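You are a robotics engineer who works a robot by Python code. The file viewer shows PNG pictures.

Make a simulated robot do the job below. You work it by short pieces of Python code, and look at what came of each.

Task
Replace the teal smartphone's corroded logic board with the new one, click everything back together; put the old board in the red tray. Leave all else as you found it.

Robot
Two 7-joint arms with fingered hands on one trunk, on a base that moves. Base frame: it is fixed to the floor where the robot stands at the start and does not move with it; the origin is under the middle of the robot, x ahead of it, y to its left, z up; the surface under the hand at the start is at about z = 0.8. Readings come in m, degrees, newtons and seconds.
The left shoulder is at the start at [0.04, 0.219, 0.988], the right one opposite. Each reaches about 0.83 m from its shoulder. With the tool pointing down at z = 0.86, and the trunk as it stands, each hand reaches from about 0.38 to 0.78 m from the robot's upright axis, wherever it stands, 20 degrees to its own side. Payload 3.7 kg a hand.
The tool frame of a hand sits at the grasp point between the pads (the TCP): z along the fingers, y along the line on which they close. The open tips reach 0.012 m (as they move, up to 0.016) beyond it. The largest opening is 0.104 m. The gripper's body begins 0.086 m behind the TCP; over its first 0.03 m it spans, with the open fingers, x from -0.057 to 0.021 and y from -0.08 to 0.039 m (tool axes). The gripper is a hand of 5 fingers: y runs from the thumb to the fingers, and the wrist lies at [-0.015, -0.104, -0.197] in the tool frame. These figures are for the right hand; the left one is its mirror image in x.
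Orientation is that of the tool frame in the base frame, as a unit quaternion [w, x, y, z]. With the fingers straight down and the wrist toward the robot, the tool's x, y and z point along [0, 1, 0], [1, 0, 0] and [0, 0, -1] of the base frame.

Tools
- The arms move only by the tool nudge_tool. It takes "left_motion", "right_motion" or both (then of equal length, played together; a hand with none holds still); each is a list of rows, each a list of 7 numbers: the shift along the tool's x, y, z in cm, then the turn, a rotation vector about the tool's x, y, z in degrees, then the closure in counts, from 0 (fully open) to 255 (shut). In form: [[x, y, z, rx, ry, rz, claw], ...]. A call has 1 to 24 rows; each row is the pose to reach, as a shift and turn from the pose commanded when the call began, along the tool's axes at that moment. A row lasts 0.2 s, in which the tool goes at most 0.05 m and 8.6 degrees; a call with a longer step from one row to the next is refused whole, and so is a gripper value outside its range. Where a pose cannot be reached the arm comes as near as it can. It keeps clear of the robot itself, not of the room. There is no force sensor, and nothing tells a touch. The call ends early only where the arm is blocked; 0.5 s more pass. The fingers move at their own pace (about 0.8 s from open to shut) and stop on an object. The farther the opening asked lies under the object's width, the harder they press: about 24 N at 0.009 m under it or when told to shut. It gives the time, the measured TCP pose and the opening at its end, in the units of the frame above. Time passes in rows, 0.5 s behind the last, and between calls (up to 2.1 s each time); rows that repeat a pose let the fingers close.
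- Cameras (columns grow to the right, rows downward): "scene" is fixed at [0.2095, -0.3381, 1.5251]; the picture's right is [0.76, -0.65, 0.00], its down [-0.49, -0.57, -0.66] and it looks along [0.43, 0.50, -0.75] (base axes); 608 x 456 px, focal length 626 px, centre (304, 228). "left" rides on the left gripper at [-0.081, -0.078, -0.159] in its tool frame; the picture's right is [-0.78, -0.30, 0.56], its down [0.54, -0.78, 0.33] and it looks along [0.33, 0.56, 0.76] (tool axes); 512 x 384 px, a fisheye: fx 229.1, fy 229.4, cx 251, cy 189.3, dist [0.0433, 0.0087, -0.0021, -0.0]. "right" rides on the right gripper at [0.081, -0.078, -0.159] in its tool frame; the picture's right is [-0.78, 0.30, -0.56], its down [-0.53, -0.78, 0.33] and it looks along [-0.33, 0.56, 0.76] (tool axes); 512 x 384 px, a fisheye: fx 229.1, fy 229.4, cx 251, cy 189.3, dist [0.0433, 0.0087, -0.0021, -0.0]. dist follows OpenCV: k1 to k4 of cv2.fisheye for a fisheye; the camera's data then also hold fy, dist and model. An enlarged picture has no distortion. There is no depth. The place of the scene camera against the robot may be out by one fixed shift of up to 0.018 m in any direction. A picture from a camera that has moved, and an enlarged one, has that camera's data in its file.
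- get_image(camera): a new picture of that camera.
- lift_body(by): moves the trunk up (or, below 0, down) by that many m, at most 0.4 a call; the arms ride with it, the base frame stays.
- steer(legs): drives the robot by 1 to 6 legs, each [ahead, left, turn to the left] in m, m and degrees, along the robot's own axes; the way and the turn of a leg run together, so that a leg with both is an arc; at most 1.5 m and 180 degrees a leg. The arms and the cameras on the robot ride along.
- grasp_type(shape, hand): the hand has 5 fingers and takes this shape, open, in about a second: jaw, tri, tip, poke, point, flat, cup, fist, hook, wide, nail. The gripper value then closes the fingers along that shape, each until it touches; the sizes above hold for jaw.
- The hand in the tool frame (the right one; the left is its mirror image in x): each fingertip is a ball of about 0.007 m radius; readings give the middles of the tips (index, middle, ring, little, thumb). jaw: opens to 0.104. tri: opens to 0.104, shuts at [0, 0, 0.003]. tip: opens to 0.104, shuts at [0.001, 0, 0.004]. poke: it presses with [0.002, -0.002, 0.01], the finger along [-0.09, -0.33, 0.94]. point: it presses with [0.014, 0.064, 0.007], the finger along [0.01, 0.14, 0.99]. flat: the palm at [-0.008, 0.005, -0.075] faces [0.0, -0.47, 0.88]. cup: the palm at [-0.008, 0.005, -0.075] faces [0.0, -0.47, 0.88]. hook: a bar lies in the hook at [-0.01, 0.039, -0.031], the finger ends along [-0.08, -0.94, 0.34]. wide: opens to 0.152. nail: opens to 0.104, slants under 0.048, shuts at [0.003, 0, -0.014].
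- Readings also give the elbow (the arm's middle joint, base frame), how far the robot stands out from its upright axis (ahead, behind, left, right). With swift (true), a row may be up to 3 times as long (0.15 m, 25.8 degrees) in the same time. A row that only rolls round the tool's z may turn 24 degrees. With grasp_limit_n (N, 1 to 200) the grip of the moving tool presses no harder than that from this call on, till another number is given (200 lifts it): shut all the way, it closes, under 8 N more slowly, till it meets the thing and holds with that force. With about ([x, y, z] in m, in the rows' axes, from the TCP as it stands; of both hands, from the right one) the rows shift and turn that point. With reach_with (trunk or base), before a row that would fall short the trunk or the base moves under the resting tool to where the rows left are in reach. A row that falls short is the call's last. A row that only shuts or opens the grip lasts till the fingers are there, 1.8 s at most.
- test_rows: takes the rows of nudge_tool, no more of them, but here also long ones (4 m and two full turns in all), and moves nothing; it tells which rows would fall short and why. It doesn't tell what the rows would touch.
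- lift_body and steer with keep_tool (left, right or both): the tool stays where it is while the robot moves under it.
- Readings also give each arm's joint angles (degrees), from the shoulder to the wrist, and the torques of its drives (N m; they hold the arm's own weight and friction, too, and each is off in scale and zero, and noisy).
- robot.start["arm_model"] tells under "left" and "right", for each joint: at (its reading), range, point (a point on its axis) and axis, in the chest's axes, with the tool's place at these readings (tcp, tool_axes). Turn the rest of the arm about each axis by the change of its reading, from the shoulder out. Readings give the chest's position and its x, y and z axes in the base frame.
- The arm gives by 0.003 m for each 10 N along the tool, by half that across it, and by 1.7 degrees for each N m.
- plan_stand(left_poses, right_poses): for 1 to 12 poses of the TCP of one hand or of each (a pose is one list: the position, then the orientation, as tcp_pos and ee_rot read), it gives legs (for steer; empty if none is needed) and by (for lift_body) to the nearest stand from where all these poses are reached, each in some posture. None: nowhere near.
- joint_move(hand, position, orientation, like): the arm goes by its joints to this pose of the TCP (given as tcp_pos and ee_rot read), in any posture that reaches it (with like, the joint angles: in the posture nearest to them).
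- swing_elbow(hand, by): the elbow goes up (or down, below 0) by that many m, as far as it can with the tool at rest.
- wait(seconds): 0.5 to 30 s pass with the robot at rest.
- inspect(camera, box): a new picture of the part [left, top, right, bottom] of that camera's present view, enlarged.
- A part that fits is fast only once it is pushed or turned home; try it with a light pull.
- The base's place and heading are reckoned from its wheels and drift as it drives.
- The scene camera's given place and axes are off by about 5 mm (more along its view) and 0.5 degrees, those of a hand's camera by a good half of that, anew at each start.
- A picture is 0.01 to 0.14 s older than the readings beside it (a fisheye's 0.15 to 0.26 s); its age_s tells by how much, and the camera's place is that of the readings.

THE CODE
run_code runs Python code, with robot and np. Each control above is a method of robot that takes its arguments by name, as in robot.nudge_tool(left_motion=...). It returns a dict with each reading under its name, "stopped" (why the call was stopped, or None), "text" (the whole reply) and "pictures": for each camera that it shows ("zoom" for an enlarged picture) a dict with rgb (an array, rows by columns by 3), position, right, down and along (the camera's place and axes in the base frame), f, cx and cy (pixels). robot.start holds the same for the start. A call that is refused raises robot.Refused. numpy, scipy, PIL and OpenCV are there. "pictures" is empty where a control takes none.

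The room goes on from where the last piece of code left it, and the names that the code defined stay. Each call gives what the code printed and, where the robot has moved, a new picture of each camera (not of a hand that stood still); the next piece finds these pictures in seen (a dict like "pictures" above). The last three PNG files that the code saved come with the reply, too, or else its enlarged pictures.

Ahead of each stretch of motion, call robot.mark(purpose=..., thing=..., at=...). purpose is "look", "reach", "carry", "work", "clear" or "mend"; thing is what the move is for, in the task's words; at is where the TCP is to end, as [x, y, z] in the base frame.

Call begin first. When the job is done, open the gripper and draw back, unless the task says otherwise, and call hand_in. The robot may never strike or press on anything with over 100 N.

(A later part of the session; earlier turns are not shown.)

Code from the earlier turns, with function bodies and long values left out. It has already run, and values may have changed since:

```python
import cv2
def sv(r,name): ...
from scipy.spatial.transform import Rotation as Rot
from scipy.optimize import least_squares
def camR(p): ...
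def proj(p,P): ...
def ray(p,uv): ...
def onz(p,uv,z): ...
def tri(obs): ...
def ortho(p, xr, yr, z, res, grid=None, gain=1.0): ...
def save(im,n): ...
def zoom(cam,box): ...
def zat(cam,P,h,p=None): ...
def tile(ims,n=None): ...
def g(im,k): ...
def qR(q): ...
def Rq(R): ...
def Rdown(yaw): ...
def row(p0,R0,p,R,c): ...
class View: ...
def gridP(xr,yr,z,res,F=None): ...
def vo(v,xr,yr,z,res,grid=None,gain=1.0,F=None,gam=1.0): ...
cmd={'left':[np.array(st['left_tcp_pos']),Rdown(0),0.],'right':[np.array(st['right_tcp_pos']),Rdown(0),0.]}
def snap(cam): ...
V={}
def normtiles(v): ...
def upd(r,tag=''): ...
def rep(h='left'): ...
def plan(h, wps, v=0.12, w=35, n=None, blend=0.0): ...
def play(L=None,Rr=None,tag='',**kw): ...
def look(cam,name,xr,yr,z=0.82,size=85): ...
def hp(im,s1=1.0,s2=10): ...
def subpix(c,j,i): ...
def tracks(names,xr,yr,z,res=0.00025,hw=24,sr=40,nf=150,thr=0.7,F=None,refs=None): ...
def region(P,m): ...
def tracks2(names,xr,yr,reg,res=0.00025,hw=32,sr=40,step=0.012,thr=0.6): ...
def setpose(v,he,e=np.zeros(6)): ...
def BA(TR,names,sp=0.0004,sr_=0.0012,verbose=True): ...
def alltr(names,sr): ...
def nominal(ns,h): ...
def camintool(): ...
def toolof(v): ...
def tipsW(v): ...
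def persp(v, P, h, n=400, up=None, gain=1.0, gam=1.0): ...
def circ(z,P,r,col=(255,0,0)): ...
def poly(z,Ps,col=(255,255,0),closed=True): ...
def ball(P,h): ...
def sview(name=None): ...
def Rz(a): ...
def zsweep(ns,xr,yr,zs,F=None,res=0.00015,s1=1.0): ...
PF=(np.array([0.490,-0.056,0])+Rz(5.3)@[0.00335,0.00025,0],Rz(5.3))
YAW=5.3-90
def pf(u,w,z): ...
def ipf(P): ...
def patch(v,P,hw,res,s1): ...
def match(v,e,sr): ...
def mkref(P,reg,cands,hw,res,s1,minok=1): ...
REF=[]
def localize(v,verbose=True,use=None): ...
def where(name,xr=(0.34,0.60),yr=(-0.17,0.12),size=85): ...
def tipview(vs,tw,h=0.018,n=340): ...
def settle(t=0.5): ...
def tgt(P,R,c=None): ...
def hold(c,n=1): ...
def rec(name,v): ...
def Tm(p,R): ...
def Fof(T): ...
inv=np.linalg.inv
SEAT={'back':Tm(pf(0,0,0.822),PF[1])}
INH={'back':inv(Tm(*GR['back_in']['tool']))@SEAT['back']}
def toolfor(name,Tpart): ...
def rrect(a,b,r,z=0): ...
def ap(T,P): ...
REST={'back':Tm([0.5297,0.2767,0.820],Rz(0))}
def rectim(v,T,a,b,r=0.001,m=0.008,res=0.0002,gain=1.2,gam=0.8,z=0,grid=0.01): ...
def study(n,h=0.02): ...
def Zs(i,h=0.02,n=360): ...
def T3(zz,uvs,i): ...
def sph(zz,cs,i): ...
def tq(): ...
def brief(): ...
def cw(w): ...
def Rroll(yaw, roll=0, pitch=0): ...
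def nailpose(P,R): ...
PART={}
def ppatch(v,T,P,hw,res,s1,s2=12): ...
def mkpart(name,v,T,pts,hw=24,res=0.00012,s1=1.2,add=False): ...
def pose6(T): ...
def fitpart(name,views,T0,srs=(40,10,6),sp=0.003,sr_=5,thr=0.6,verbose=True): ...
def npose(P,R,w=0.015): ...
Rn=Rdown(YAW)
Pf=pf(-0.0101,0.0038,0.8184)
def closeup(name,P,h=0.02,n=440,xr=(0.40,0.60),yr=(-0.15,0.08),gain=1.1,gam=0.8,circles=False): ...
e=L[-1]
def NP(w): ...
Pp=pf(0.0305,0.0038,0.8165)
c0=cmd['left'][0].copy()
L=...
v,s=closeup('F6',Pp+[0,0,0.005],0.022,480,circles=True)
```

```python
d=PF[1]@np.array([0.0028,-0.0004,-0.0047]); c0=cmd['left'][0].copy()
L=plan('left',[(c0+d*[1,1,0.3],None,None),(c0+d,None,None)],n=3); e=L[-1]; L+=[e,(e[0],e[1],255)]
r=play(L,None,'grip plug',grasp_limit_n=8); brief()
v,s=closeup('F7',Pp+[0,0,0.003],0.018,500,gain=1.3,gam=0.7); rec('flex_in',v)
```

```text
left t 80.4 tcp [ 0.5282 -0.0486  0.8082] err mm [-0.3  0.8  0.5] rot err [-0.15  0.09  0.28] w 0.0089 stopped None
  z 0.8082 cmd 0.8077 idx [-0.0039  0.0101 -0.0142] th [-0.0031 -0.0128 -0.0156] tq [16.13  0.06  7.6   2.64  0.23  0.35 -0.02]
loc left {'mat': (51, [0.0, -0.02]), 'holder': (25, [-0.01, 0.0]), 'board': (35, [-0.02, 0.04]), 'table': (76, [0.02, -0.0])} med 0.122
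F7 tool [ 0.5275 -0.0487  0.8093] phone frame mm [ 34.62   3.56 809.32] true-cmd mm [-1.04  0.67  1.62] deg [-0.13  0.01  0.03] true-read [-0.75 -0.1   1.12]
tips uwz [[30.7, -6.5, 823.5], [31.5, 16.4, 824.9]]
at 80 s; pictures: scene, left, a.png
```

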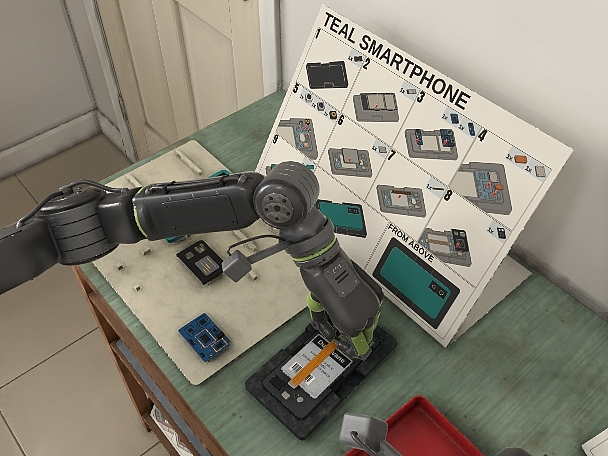

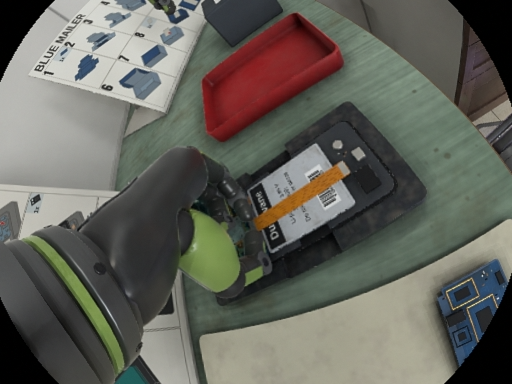

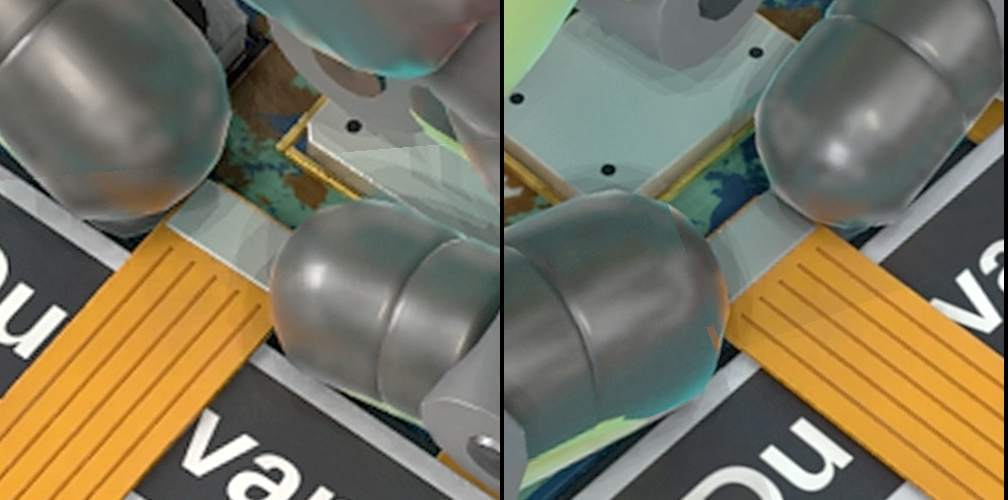

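```python
robot.mark(purpose='work',thing='flex cable: unplug it',at=list(pf(0.034,0.004,0.822)))
c0=cmd['left'][0].copy(); R0=cmd['left'][1]
r=play([(c0+[0,0,d],R0,255) for d in (0.0015,0.004,0.008,0.011)],None,'pull flex'); settle(); brief()
v,s=closeup('F8',pf(-0.005,0.004,0.825),0.055,600); s.area((0.42,0.55),(-0.08,-0.02),0.825,60); normtiles(s)
save(tile([persp(q,pf(-0.005,0.004,0.825),0.055,600,gain=1.1,gam=0.8)['rgb'] for q in (s,v)]),'a.png')
```

```text
left t 81.6 tcp [ 0.5266 -0.0475  0.8199] err mm [-1.9  1.9  1.2] rot err [-0.15  0.09  0.28] w 0.0056 stopped None
  z 0.8199 cmd 0.8187 idx [-0.004   0.0089 -0.0137] th [-0.0031 -0.0132 -0.0146] tq [16.68 -0.89  7.72  2.89  0.38  0.7   0.05]
loc left {'mat': (56, [-0.01, 0.01]), 'holder': (28, [-0.04, -0.04]), 'board': (44, [0.01, 0.01]), 'table': (73, [0.02, -0.01])} med 0.124
F8 tool [ 0.5266 -0.0478  0.82  ] phone frame mm [ 33.84   4.51 819.98] true-cmd mm [-1.9   1.54  1.28] deg [-0.15  0.03  0.04] true-read [-0.1  -0.23  0.08]
tips uwz [[29.9, -4.4, 833.7], [30.7, 17.7, 834.6]]
at 82 s; pictures: scene, left, a.png
```

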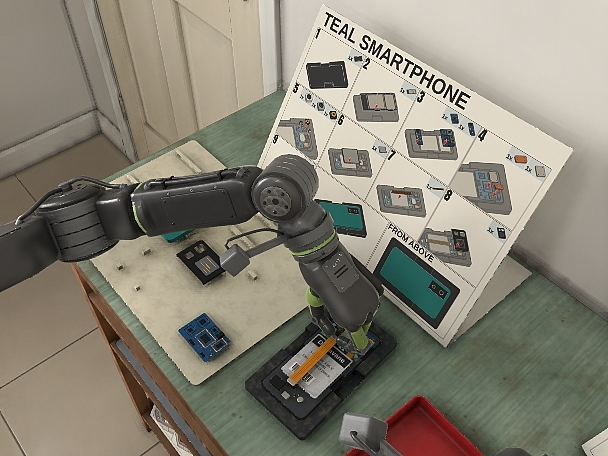

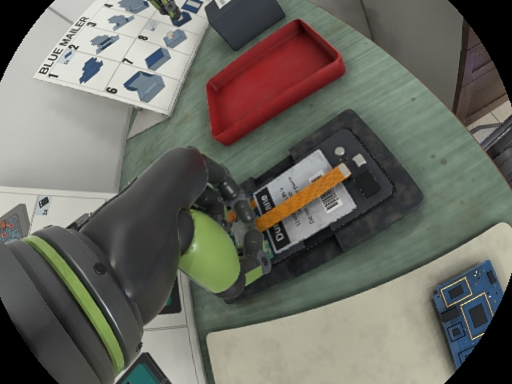

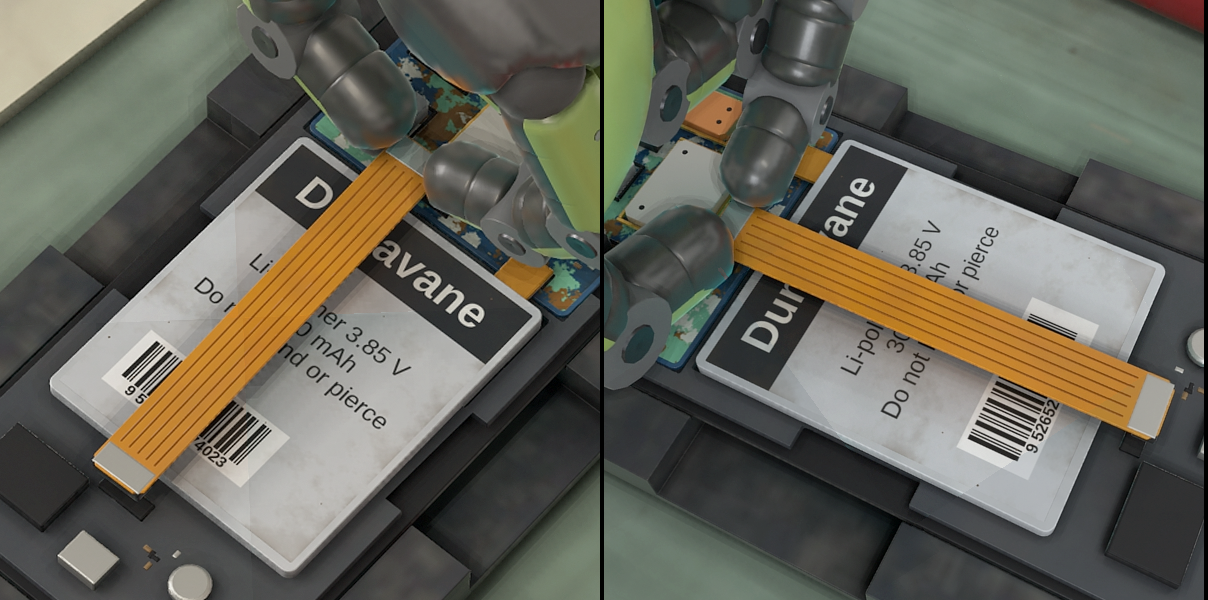

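```python
ZZ=[persp(q,pf(-0.005,0.004,0.825),0.055,600) for q in (s,v)]
A=tri([(ZZ[0],(127,468)),(ZZ[1],(1151-604,405))]); B=tri([(ZZ[0],(398,175)),(ZZ[1],(753-604,240))]); print(np.round(ipf(A[0])*1000,1),A[1],np.round(ipf(B[0])*1000,1),B[1])
ex=(B[0]-A[0])/np.linalg.norm(B[0]-A[0]); ey=np.cross([0,0,1],ex); ey/=np.linalg.norm(ey); T0=Tm(A[0]+ex*0.0415,np.stack([ex,ey,np.cross(ex,ey)],1))
Tf=fitpart('flex',[s,v],T0,srs=(10,6,5),sp=0.001,sr_=3)
save(tile([rectim(q,Tf,0.088,0.012,0.001,0.008,0.00016,1.1,0.8) for q in (s,v)]),'a.png')
```

```text
[-52.3   3.8 826.1] [np.float64(0.00028218188925499944), np.float64(0.00028218188925524144)] [ 25.4   6.7 828. ] [np.float64(0.00034223488337495534), np.float64(0.00034223488337504544)]
flex fit n [(4, 4), (4, 4)] med 0.02 delta mm/deg [ 0.01 -0.24  0.43] [-0.35 -0.23 -0.75] 
   uwz [-10.82   5.13 827.53]  base [ 0.4821 -0.0513  0.8275]  rot(deg; base) [-0.24 -1.62  6.71]
at 82 s; pictures: a.png
```

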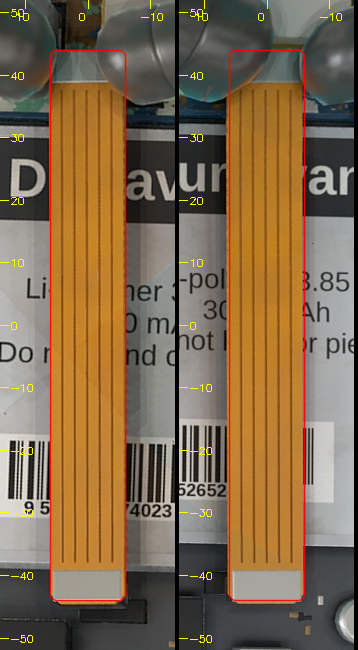

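```python
def bs(n): return V[n].T(V[n].base)
for nm,a,b in [('top left',(323,4),(107,122)),('bottom right',(447,347),(430,105))]:
    print(nm,tri([(bs('scene0'),a),(bs('left0'),b)]))
print(tri([(bs('scene0'),(573,147)),(bs('right0'),(297,8))]))
save(np.zeros((8,8,3),np.uint8),'a.png')
```

```text
top left (array([0.7884, 0.2799, 1.0608]), [np.float64(2.3526428686393754e-05), np.float64(2.352642868627586e-05)])
bottom right (array([ 0.637 , -0.1428,  0.8043]), [np.float64(0.0008578922778425602), np.float64(0.0008578922778427431)])
(array([ 0.7878, -0.1397,  1.0628]), [np.float64(0.0005707037146077974), np.float64(0.0005707037146078596)])
at 82 s; pictures: a.png
```

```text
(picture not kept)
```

```python
INH['flex']=inv(Tm(*toolof(v)))@Tf
REST['flex']=Tm([0.5545,0.1157,0.8162],Rz(0))
p,R=toolfor('flex',REST['flex']); OFF=np.array([-0.0008,0.0,0.0014]); ROFF=v.roff.copy()
robot.mark(purpose='carry',thing='flex cable to its posts on the mat',at=list(p))
c0=cmd['left'][0]
r=play(plan('left',[(c0+[0,0,0.010],None,None),tgt(p+[0,0,0.02],R),tgt(p+[0,0,0.005],R)],v=0.10,blend=0.2),None,'carry flex'); settle(); brief()
v=where('F9',(0.44,0.61),(-0.05,0.16)); s=sview('F9s'); s.area((0.50,0.61),(0.10,0.13),0.82,60); s.area((0.42,0.58),(-0.10,-0.01),0.817,45); normtiles(s)
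Tf=fitpart('flex',[s,v],Tm(*toolof(v))@INH['flex'],srs=(14,8,6),sp=0.001,sr_=2)
save(tile([persp(q,[0.5545,0.1157,0.817],0.055,520,gain=1.0,gam=0.9)['rgb'] for q in (s,v)]),'a.png')
save(vo(s,(-0.062,0.04),(-0.04,0.04),0.8184,0.00015,0.005,1.1,PF,0.8),'b.png')
```

```text
left t 85.0 tcp [0.5987 0.1151 0.813 ] err mm [-1.   1.1  2. ] rot err [ 0.22 -0.04  0.1 ] w 0.0056 stopped None
  z 0.8134 cmd 0.811 idx [-0.004   0.0089 -0.0137] th [-0.0031 -0.0132 -0.0146] tq [18.88  0.71  5.85  3.58  0.75  0.35 -0.03]
loc left {'mat': (74, [-0.03, 0.05]), 'holder': (21, [-0.12, -0.34]), 'board': (36, [0.04, 0.04]), 'table': (64, [0.01, -0.01])} med 0.193
F9 tool [0.5985 0.114  0.8142] phone frame mm [120.34 158.96 814.2 ] true-cmd mm [-1.25 -0.07  3.21] deg [ 0.22 -0.19 -0.  ] true-read [-0.14 -1.15  0.8 ]
flex fit n [(4, 4), (4, 4)] med 0.046 delta mm/deg [-0.04 -0.03  0.  ] [ 0.34 -0.12  0.18] 
   uwz [ 76.2  164.68 822.85]  base [0.554  0.1156 0.8229]  rot(deg; base) [ 0.71 -0.34  0.14]
at 86 s; pictures: scene, left, a.png, b.png
```

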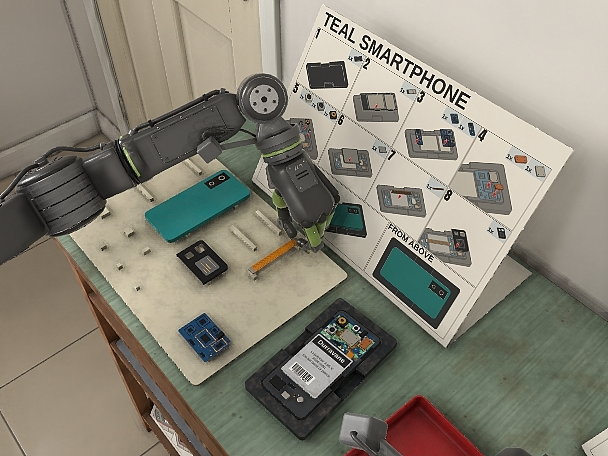

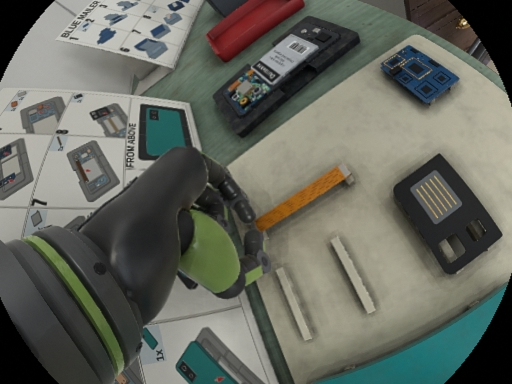

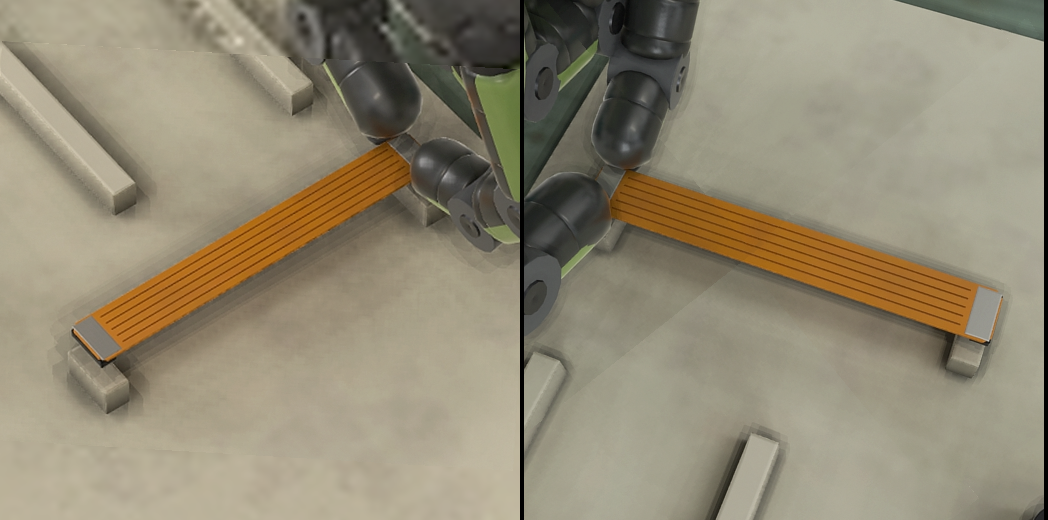

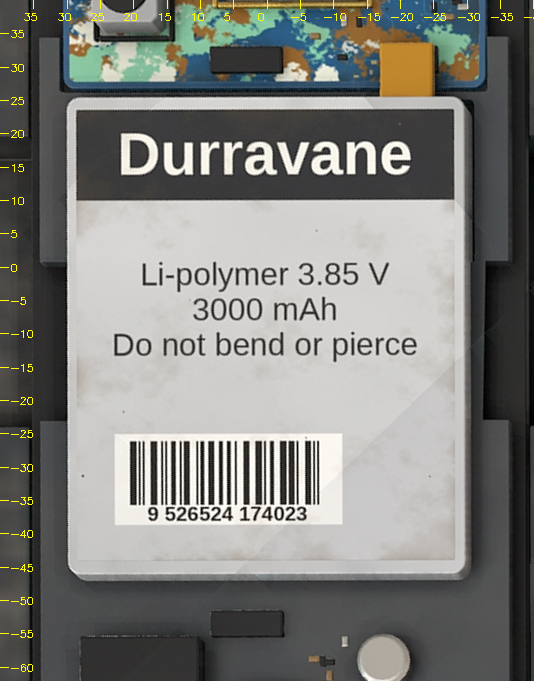

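```python
SEAT['batt']=Tm(pf(-0.010,0.0003,0.8184),PF[1])
mkpart('batt',V['F9s'],SEAT['batt'],[(0.027,w) for w in(-0.018,-0.006,0.006,0.019)]+[(0.003,w) for w in (-0.008,0.008)]+[(-0.001,w) for w in(-0.02,0.02)]+[(-0.025,w) for w in(-0.007,0.005,0.018)]+[(-0.017,w) for w in(-0.008,0.019)],hw=28,res=0.00014)
c0=cmd['left'][0].copy(); R0=cmd['left'][1]
L=plan('left',[(c0+[0.0003,0,-0.0068],None,None)],v=0.015); e=L[-1]; L+=[e,(e[0],e[1],cw(0.021))]
r=play(L,None,'set flex'); brief()
Pb=pf(-0.0105,0.0003,0.8184)
robot.mark(purpose='reach',thing='battery',at=list(Pb-[0,0,0.005]))
OFF=np.array([-0.0003,0.0,0.0024]); ROFF=np.array([-0.1,0,0]); c0=cmd['left'][0].copy()
r=play(plan('left',[(c0+[0,0,0.025],None,cw(0.021)),tgt(Pb+[0,0,0.028],Rn,cw(0.056)),tgt(Pb+[0,0,0.006],Rn)],v=0.13,blend=0.2),None,'to battery'); settle(); brief()
v,s=closeup('B1',Pb+[0,0,0.006],0.045,560,circles=True)
s.area((0.50,0.61),(0.10,0.13),0.82,60); normtiles(s); REST['flex']=fitpart('flex',[s],REST['flex'],srs=(14,8,6),sp=0.001,sr_=2)
```

```text
left t 87.6 tcp [0.5999 0.1161 0.806 ] err mm [-0.1  2.1  1.8] rot err [ 0.22 -0.16 -0.02] w 0.0212 stopped None
  z 0.806 cmd 0.8042 idx [-0.0012  0.0183 -0.014 ] th [-0.0029 -0.018  -0.0148] tq [18.73  0.53  5.86  3.83  0.78  0.35 -0.09]
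left t 90.6 tcp [ 0.4826 -0.0563  0.8235] err mm [-0.5 -0.2  1.5] rot err [ 0.24  0.02 -0.37] w 0.0554 stopped None
  z 0.8237 cmd 0.822 idx [ 0.      0.0349 -0.0083] th [ 0.0002 -0.0358 -0.0087] tq [16.02 -0.13  8.11  2.31  0.41  0.72 -0.08]
loc left {'mat': (43, [-0.08, -0.02]), 'holder': (32, [0.03, -0.01]), 'board': (32, [0.0, 0.01]), 'table': (66, [0.0, 0.0])} med 0.102
B1 tool [ 0.4825 -0.0563  0.8241] phone frame mm [-10.82   0.1  824.08] true-cmd mm [-0.6  -0.22  2.08] deg [ 0.25 -0.   -0.46] true-read [-0.07 -0.04  0.38]
tips uwz [[-11.1, -34.8, 832.2], [-10.3, 35.8, 833.0]]
flex fit n [(3, 3)] med 0.021 delta mm/deg [ 0.39 -0.11  0.09] [ 0.06  0.25 -0.08] 
   uwz [ 77.11 164.61 816.29]  base [0.5549 0.1156 0.8163]  rot(deg; base) [ 0.06  0.25 -0.08]
at 91 s; pictures: scene, left, a.png
```

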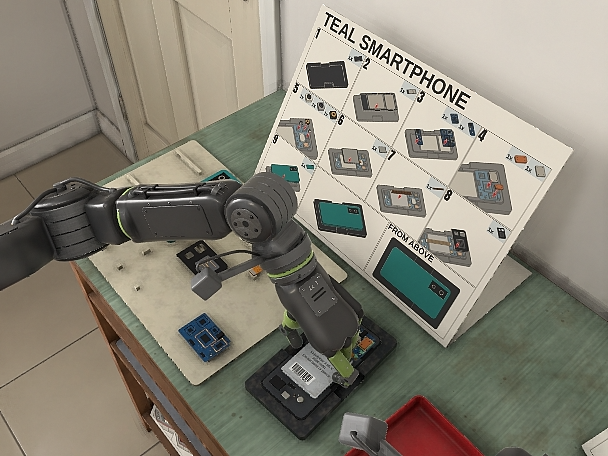

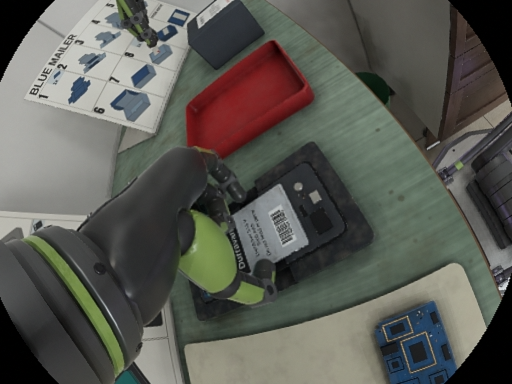

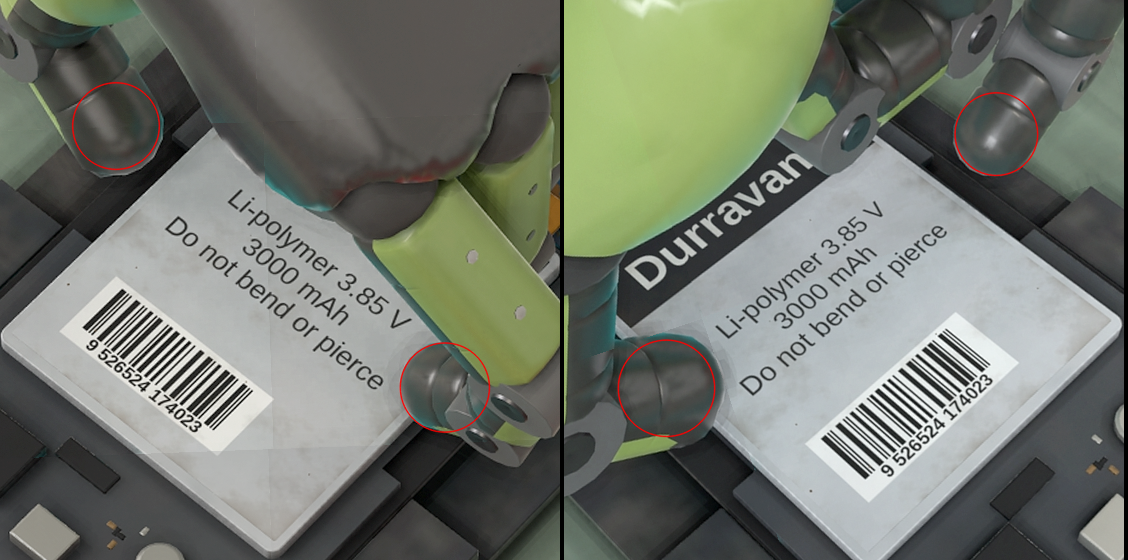

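```python
OFF=v.off.copy(); ROFF=v.roff.copy()*[1,1,0.6]
L=plan('left',[tgt(pf(-0.0095,0.0,0.8140),Rn)],v=0.02); e=L[-1]; L+=[e,(e[0],e[1],255)]
r=play(L,None,'grip battery',grasp_limit_n=10); brief()
def tipzoom(name,h=0.014,n=330,**k):
    v=where(name,k.get('xr',(0.40,0.60)),k.get('yr',(-0.15,0.08))); tw=tipsW(v); print('tips uwz',np.round(ipf(tw[[0,4]])*1000,1).tolist())
    s=sview(name+'s'); s.cover(np.concatenate([ball(tw[0],0.02),ball(tw[4],0.02)]),60); normtiles(s); out=[]
    for q,i in ((v,0),(s,4),(s,0),(v,4)):
        z=persp(q,tw[i]-[0,0,0.004],h,n,gain=1.3,gam=0.7); out.append(z['rgb'])
    save(tile(out),'a.png'); return v,s
v,s=tipzoom('B2'); rec('batt_in',v)
```

```text
left t 93.3 tcp [ 0.4833 -0.0562  0.8136] err mm [-1.2 -0.1  1.7] rot err [ 0.02  0.1  -0.07] w 0.0536 stopped None
  z 0.8136 cmd 0.8119 idx [-0.0003  0.0338 -0.0085] th [-0.0013 -0.033  -0.0119] tq [15.21 -0.11  7.56  3.04  0.42  0.62 -0.04]
loc left {'mat': (29, [-0.07, -0.06]), 'holder': (32, [0.02, -0.01]), 'board': (28, [-0.01, 0.02]), 'table': (50, [0.02, 0.01])} med 0.111
B2 tool [ 0.4837 -0.0554  0.8139] phone frame mm [ -9.58   0.95 813.93] true-cmd mm [-0.77  0.72  2.01] deg [-0.03  0.14 -0.15] true-read [0.38 0.82 0.33]
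tips uwz [[-9.8, -32.8, 822.6], [-10.9, 34.0, 825.7]]
at 93 s; pictures: scene, left, a.png
```

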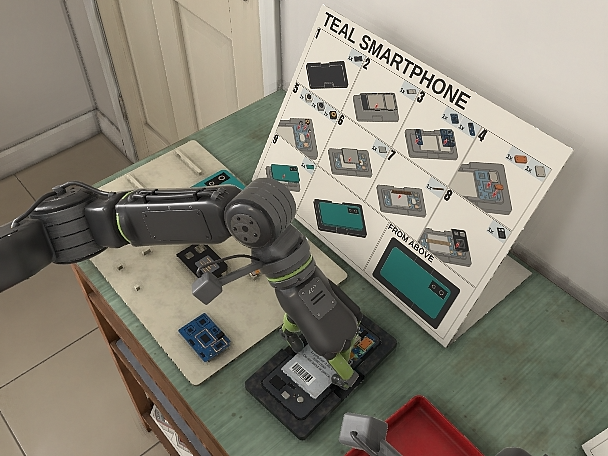

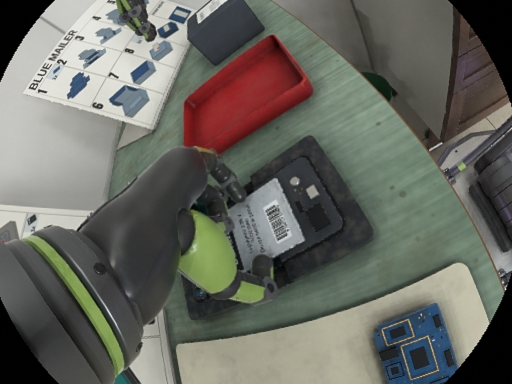

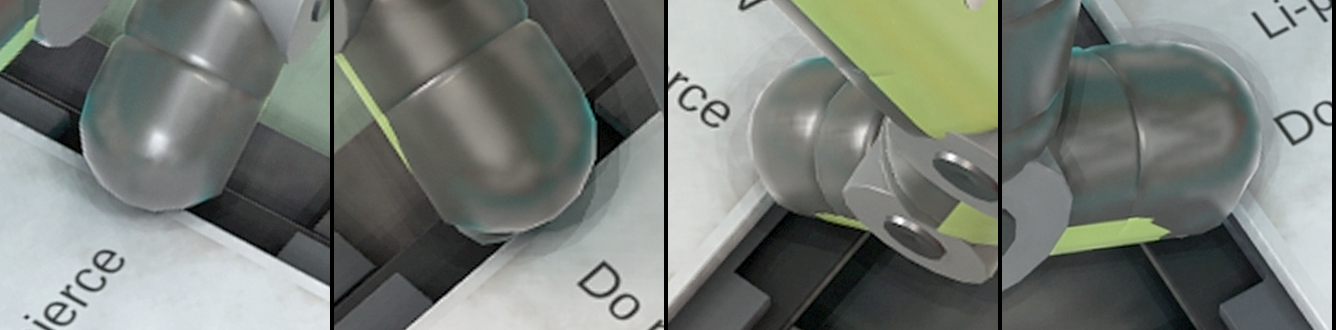

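```python
c0=cmd['left'][0].copy(); R0=cmd['left'][1]; R1=R0@Rot.from_euler('x',-1.7,degrees=True).as_matrix(); c1=c0+PF[1]@np.array([0,-0.0008,-0.0003])
r=play([(c0,R0,cw(0.057)),(c1,R1,cw(0.057)),(c1,R1,cw(0.057)),(c1,R1,255)],None,'regrip battery',grasp_limit_n=10); brief()
v,s=tipzoom('B3'); rec('batt_in',v)
```

```text
left t 94.8 tcp [ 0.4842 -0.0567  0.8138] err mm [-0.3  0.2  2.2] rot err [ 0.13 -0.15 -0.07] w 0.0559 stopped None
  z 0.8138 cmd 0.8116 idx [-0.0002  0.0345 -0.0069] th [-0.0007 -0.0334 -0.0099] tq [14.17 -0.49  7.12  2.9   0.24  0.81 -0.02]
loc left {'mat': (27, [-0.1, -0.04]), 'holder': (32, [0.05, -0.01]), 'board': (26, [0.01, 0.01]), 'table': (63, [-0.0, 0.01])} med 0.113
B3 tool [ 0.4835 -0.0561  0.814 ] phone frame mm [ -9.79   0.27 813.97] true-cmd mm [-0.99  0.81  2.34] deg [ 0.22 -0.07 -0.23] true-read [-0.66  0.62  0.17]
tips uwz [[-10.0, -34.0, 821.9], [-10.5, 34.0, 822.8]]
at 95 s; pictures: scene, a.png
```

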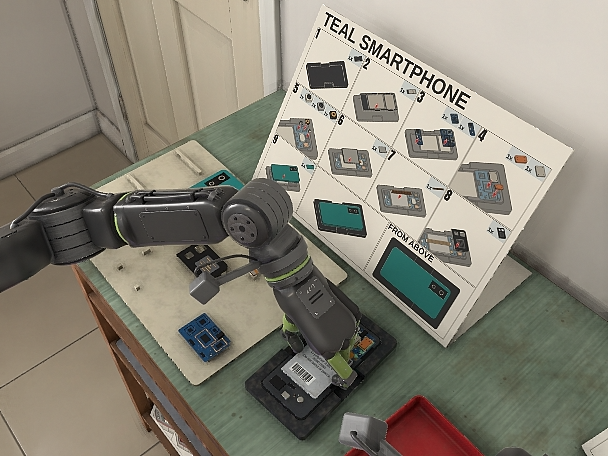

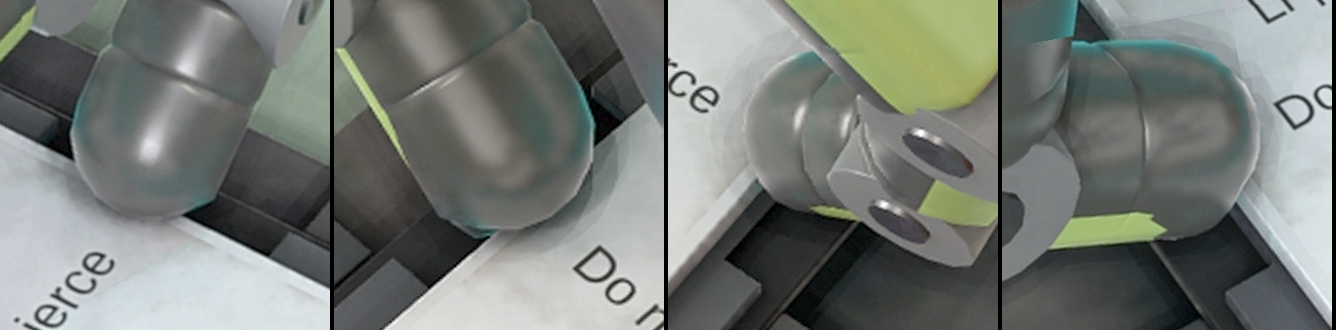

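```python
robot.mark(purpose='work',thing='battery: pull it out',at=list(pf(-0.01,0,0.826)))
c0=cmd['left'][0].copy(); R0=cmd['left'][1]
r=play([(c0+[0,0,d],R0,255) for d in (0.002,0.005,0.009,0.012)],None,'pull battery'); settle(); brief()
v,s=closeup('B4',pf(-0.01,0,0.826),0.055,560)
```

```text
left t 96.1 tcp [ 0.483  -0.0552  0.8249] err mm [-1.5  1.7  1.3] rot err [0.23 0.08 0.04] w 0.0543 stopped None
  z 0.825 cmd 0.8236 idx [-0.0032  0.017  -0.0158] th [-0.0015 -0.0268 -0.0147] tq [14.7  -5.46  7.09  3.91  1.28  2.6   0.05]
loc left {'mat': (37, [-0.06, 0.03]), 'board': (34, [-0.01, 0.02]), 'table': (61, [0.03, -0.02])} med 0.114
B4 tool [ 0.4843 -0.0513  0.8263] phone frame mm [ -8.61   4.92 826.29] true-cmd mm [-0.24  5.55  2.66] deg [ 0.33 -0.11  0.  ] true-read [1.09 0.36 1.29]
tips uwz [[-11.8, -11.6, 842.6], [-10.3, 32.1, 840.2]]
at 113 s; pictures: scene, left, a.png
```

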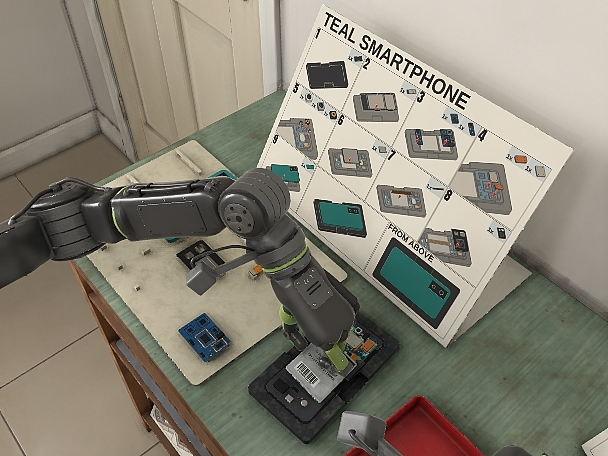

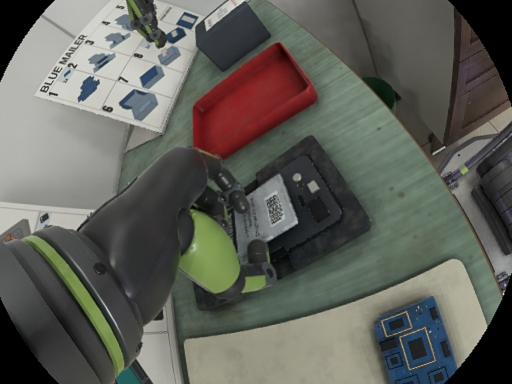

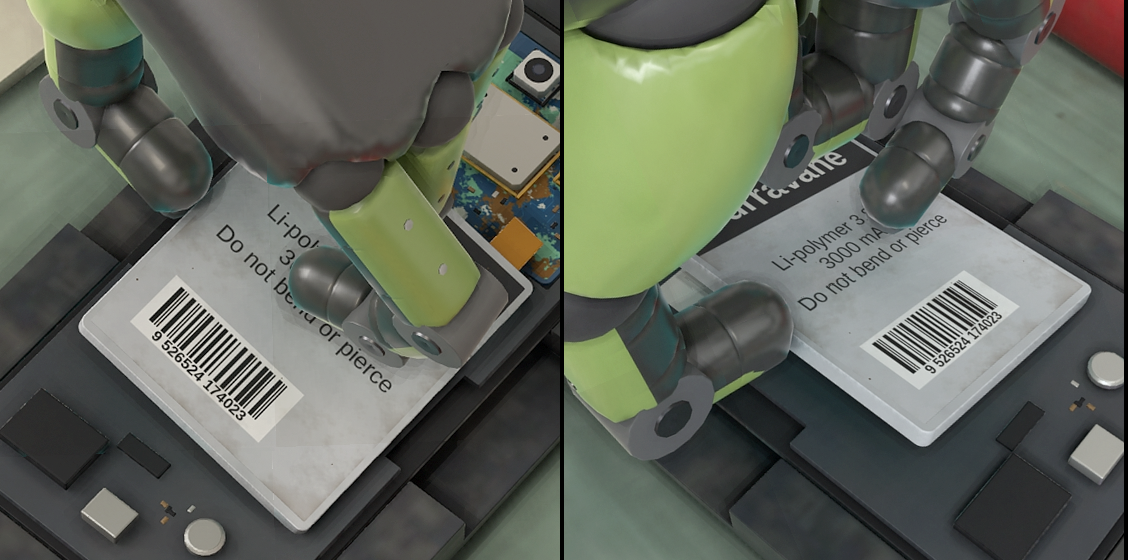

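```python
robot.mark(purpose='mend',thing='battery: lay it down and grip it anew',at=list(pf(-0.01,0,0.818)))
c0=cmd['left'][0].copy(); R0=cmd['left'][1]
r=play([(c0+[0,0,-d],R0,255) for d in (0.001,0.004,0.007,0.008)]+[(c0+[0,0,-0.008],R0,cw(0.058))],None,'lower battery',grasp_limit_n=4); brief()
c0=cmd['left'][0].copy()
r=play([(c0+[0,0,d],Rdown(YAW),cw(0.058)) for d in (0.004,0.009)],None,'up'); settle(); brief()
USE={'table','mat','board'}
v,s=closeup('B5',pf(-0.01,-0.005,0.822),0.06,600); s.area((0.39,0.60),(-0.13,0.01),0.815,60); normtiles(s)
save(vo(s,(-0.1,0.1),(-0.075,0.06),0.8131,0.00025,0.01,1.3,PF,0.7),'b.png')
```

```text
left t 115.9 tcp [ 0.4834 -0.0564  0.8179] err mm [-1.1  0.5  2.3] rot err [ 0.13 -0.15 -0.07] w 0.0577 stopped None
  z 0.8179 cmd 0.8156 idx [ 0.0004  0.0353 -0.0069] th [ 0.0005 -0.0374 -0.0072] tq [13.94 -0.21  7.05  2.83  0.29  0.63 -0.13]
left t 116.6 tcp [ 0.4837 -0.0542  0.825 ] err mm [-0.8  2.7  0.4] rot err [-0.11 -0.01  0.2 ] w 0.0584 stopped None
  z 0.8248 cmd 0.8246 idx [-0.0002  0.0357 -0.0059] th [ 0.0005 -0.0374 -0.0072] tq [15.29 -1.17  7.87  2.57  0.38  0.82 -0.06]
loc left {'mat': (42, [-0.05, 0.01]), 'board': (33, [0.0, 0.01]), 'table': (62, [0.03, -0.01])} med 0.092
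B5 tool [ 0.4839 -0.0548  0.8266] phone frame mm [ -9.33   1.56 826.61] true-cmd mm [-0.65  2.14  1.98] deg [ 0.02 -0.04  0.06] true-read [ 0.18 -0.35  1.81]
tips uwz [[-9.5, -34.1, 832.5], [-8.9, 39.0, 833.8]]
at 117 s; pictures: scene, left, a.png, b.png
```

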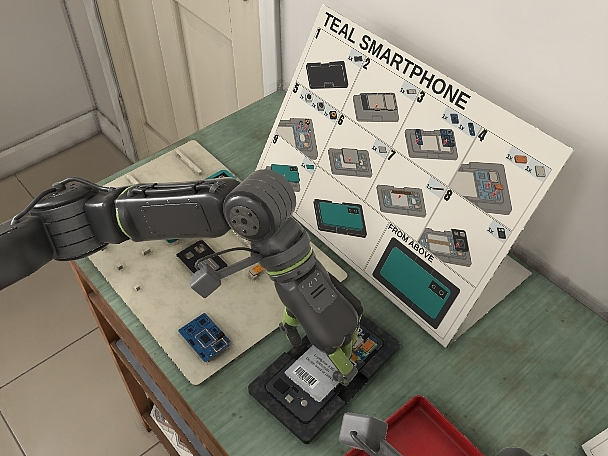

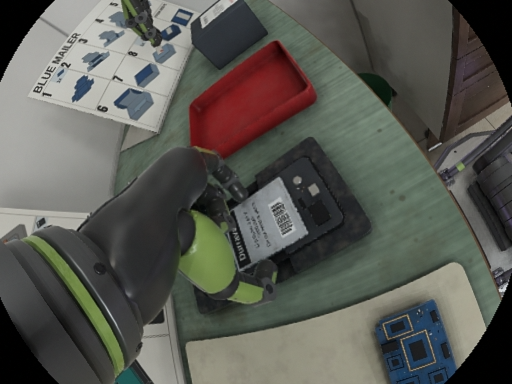

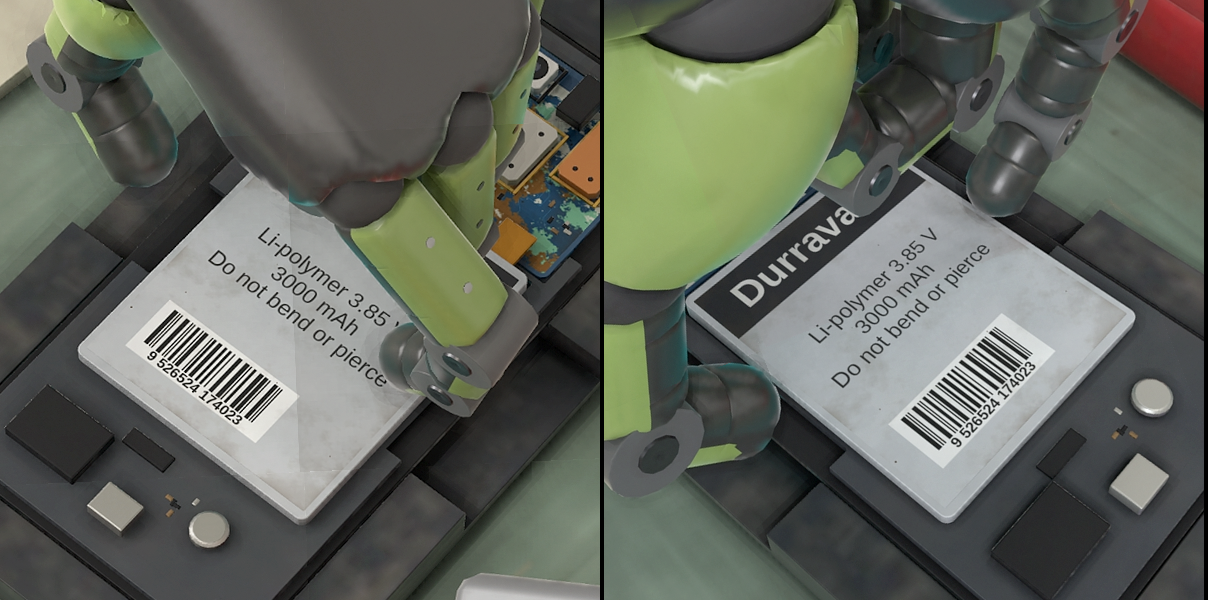

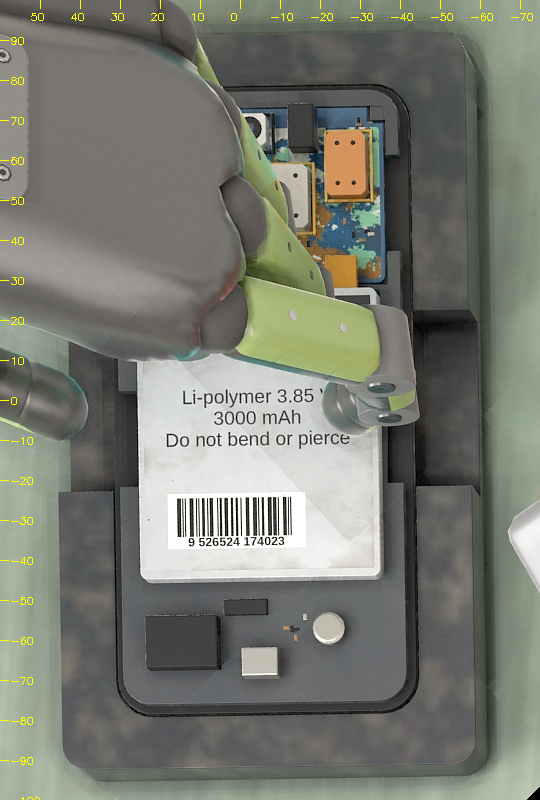

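```python
TP0=Tm(PF[0],PF[1]); SEATP={k:inv(TP0)@T for k,T in SEAT.items()}
for e in REF:
    if e['reg']=='holder': e['Pl']=ap(inv(TP0),e['P'])
PART['phone']=[dict(P=e['Pl'],T=e['T'],hw=e['hw'],res=e['res'],s1=e['s1']) for e in REF if e['reg']=='holder']
# re-cut these in the phone's axes from a good early view
hold_pts=[e['P'] for e in PART['phone']]; PART['phone']=[]
for P in hold_pts:
    for n in ['L1','S1','left0']:
        T_,m=ppatch(V[n],TP0,P,22,0.00018,2.5); e=dict(P=P,T=T_,hw=22,res=0.00018,s1=2.5); k=0
        for o in ['L1','S1','left0','right0','L2']:
            if o==n: continue
            B,_=ppatch(V[o],TP0,P,26,0.00018,2.5); cc=cv2.matchTemplate(B,T_,cv2.TM_CCOEFF_NORMED); j,i=np.unravel_index(np.argmax(cc),cc.shape)
            k+=cc[j,i]>0.7 and abs(j-4)<=1 and abs(i-4)<=1
        if k>=2: PART['phone'].append(e); break
print(len(PART['phone']))
print(zsweep(['F9s','F8','B1'],(-0.062,-0.055),(-0.012,-0.005),np.arange(0.813,0.819,0.0002),PF,0.00008,1.0))
def fitphone(views,T0=None,srs=(8,5),setit=True):
    global PF,YAW,Rn
    T0=Tm(*PF) if T0 is None else T0; x=np.zeros(3); mk=lambda x:T0@Tm([x[0],x[1],0],Rz(np.degrees(x[2]))); T=T0
    for sr in srs:
        X=[];Ps=[];vi=[]
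        for k,v in enumerate(views):
            for e in PART['phone']:
                B,m=ppatch(v,T,e['P'],e['hw']+sr,e['res'],e['s1']); cc=cv2.matchTemplate(B,e['T'],cv2.TM_CCOEFF_NORMED); j,i=np.unravel_index(np.argmax(cc),cc.shape)
                if cc[j,i]<0.65 or j in(0,cc.shape[0]-1) or i in(0,cc.shape[1]-1): continue
                dj,di=subpix(cc,j,i); X.append(ap(T,e['P']+np.array([-(j+dj-sr),-(i+di-sr),0])*e['res'])); Ps.append(e['P']); vi.append(k)
        if len(X)<5: print('phone: too few',len(X)); return
        X,Ps,vi=map(np.array,(X,Ps,vi)); w=np.ones(len(X)); rs=lambda x:(ap(mk(x),Ps)-X)[:,:2]
        for sc in (0.003,0.001,0.0004,0.0002):
            x=least_squares(lambda x:(rs(x)*np.sqrt(w)[:,None]).ravel()*1e4,x,x_scale=1e-3).x; r=np.linalg.norm(rs(x),axis=1); w=1/(1+(r/sc)**2)**2
        T=mk(x)
    d=inv(Tm(*PF))@T
    print('phone moved mm',np.round(d[:2,3]*1000,2),'deg',round(np.degrees(np.arctan2(d[1,0],d[0,0])),2),'per view',[(int((vi==k).sum()),np.round(np.median(rs(x)[vi==k],0)*1000,2).tolist()) for k in set(vi.tolist())],'med',round(np.median(r)*1000,2))
    if setit:
        PF=Fof(T); YAW=np.degrees(np.arctan2(T[1,0],T[0,0]))-90; Rn=Rdown(YAW)
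        for e in REF:
            if e['reg']=='holder': e['P']=ap(T,e['Pl'])
        for k in SEATP: SEAT[k]=T@SEATP[k]
    return T
fitphone([V['F8'],V['F9s']],setit=False)
fitphone([v,s],TP0@Tm([0,-0.006,0],Rz(0.7)),srs=(14,8,5)); print(PF[0],YAW)
Tb=fitpart('batt',[s,v],SEAT['batt'],srs=(10,6))
save(np.zeros((8,8,3),np.uint8),'a.png')
```

```text
26
(0.81571, 0.78)
phone moved mm [0.05 0.07] deg 0.06 per view [(21, [-0.02, 0.05]), (18, [-0.0, -0.08])] med 0.16
phone moved mm [-0.21 -5.76] deg 0.81 per view [(24, [-0.01, 0.09]), (23, [0.02, -0.14])] med 0.17
[ 0.4936 -0.0612  0.    ] -83.89136762006086
batt fit n [(9, 9), (12, 12)] med 0.016 delta mm/deg [ 0.04 -0.6  -0.05] [ 0.02 -0.05 -0.  ] 
   uwz [ -9.96  -0.3  818.35]  base [ 0.4838 -0.0626  0.8183]  rot(deg; base) [ 0.03 -0.05  6.1 ]
at 117 s; pictures: a.png
```

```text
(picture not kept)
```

```python
USE={'table','mat','board','holder'}
OFF=np.array([-0.0008,0.0008,0.0021]); ROFF=np.array([0.1,0,-0.1]); Rg=Rroll(YAW,-1.0)
L=plan('left',[tgt(pf(-0.0092,-0.0005,0.8215),Rg,cw(0.056)),tgt(pf(-0.0092,-0.0005,0.8143),Rg)],v=0.02); L=[(a,b,cw(0.0555) if i>1 else c) for i,(a,b,c) in enumerate(L)]; L=[(a,b,cmd['left'][2]) for a,b,c in L]; e=L[-1]; L+=[e,(e[0],e[1],255)]
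r=play(L,None,'grip battery',grasp_limit_n=5); brief()
v,s=tipzoom('B6'); rec('batt_in',v); Tb=fitpart('batt',[s,v],Tb,srs=(10,6))
```

```text
left t 123.4 tcp [ 0.4857 -0.0609  0.8116] err mm [ 0.4  2.6 -0.6] rot err [-0.06  0.16  0.1 ] w 0.0208 stopped None
  z 0.8116 cmd 0.8122 idx [-0.0049  0.0011 -0.0165] th [-0.0013 -0.0321 -0.0127] tq [15.65 -3.49  8.01  3.81  0.77  1.97  0.09]
loc left {'mat': (26, [-0.11, -0.03]), 'holder': (30, [0.03, -0.07]), 'board': (21, [-0.01, 0.03]), 'table': (61, [0.02, 0.02])} med 0.123
B6 tool [ 0.485  -0.0598  0.8134] phone frame mm [ -8.43   2.34 813.36] true-cmd mm [-0.34  3.7   1.16] deg [0.12 0.16 0.09] true-read [-0.7   1.13  1.76]
tips uwz [[-13.3, 1.5, 829.9], [-9.8, 34.6, 825.5]]
batt fit n [(6, 6), (7, 7)] med 0.005 delta mm/deg [-0.01 -0.09 -0.12] [ 0.02  0.06 -0.  ] 
   uwz [ -9.98  -0.39 818.23]  base [ 0.4838 -0.0626  0.8182]  rot(deg; base) [0.04 0.01 6.1 ]
at 136 s; pictures: scene, left, a.png
```

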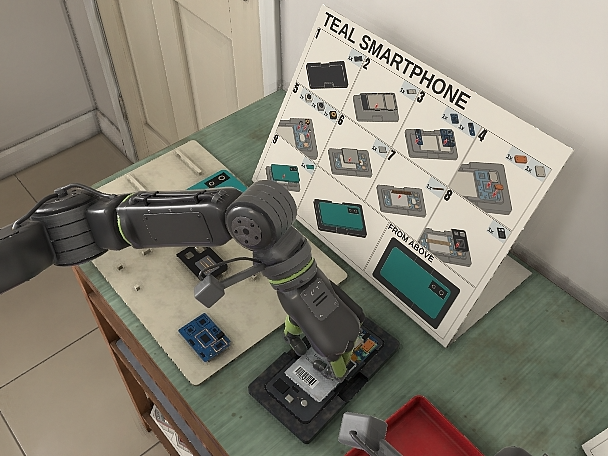

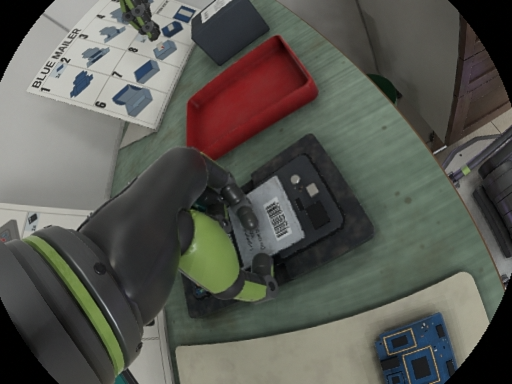

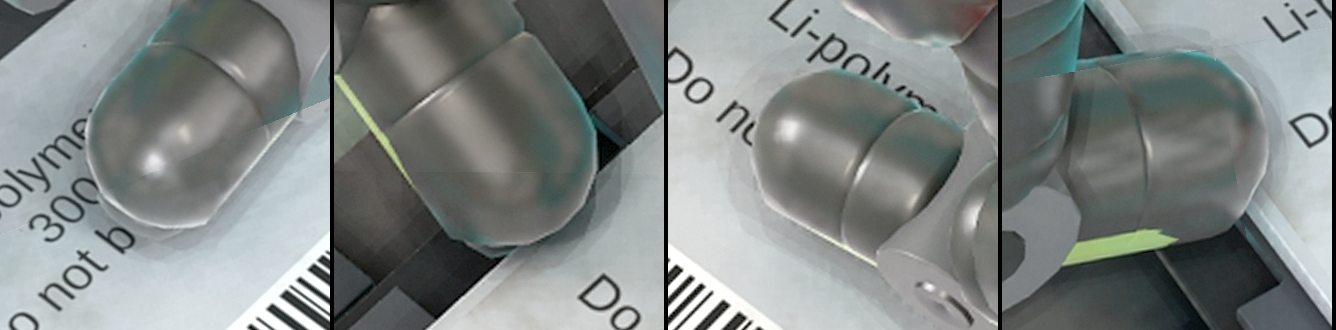

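```python
c0=cmd['left'][0].copy(); R0=cmd['left'][1]; Rg=Rroll(YAW,-0.8)
r=play([(c0+[0,0,0.004],R0,cw(0.048)),(c0+[0,0,0.004],R0,cw(0.058))],None,'open'); 
OFF=np.array([-0.0006,0.0010,0.0020])
L=plan('left',[tgt(pf(-0.0092,-0.0003,0.8140),Rg)],n=3); r=play(L,None,'down'); settle(); brief()
v,s=tipzoom('B7'); fitphone([v,s],setit=False)
```

```text
left t 139.7 tcp [ 0.4848 -0.0628  0.8181] err mm [-0.5  0.7  1.9] rot err [-0.06  0.28  0.1 ] w 0.0578 stopped None
left t 140.6 tcp [ 0.4834 -0.0626  0.8157] err mm [-1.7  0.9  3.7] rot err [-0.26  0.14  0.1 ] w 0.0574 stopped None
  z 0.8159 cmd 0.812 idx [ 0.0001  0.0363 -0.0081] th [ 0.0003 -0.0368 -0.0085] tq [14.44 -0.97  6.27  2.54  0.13  0.55 -0.09]
loc left {'mat': (26, [-0.12, 0.07]), 'holder': (33, [0.03, -0.11]), 'board': (22, [0.02, 0.01]), 'table': (62, [0.01, 0.02])} med 0.133
B7 tool [ 0.4845 -0.0626  0.8161] phone frame mm [ -9.24  -0.46 816.06] true-cmd mm [-0.63  0.84  4.06] deg [ 0.05  0.02 -0.02] true-read [1.2  0.27 0.16]
tips uwz [[-9.1, -36.6, 824.7], [-9.0, 36.5, 824.0]]
phone moved mm [ 0.01 -0.07] deg -0.0 per view [(24, [-0.02, 0.06]), (14, [0.04, -0.13])] med 0.11
at 141 s; pictures: scene, left, a.png
```

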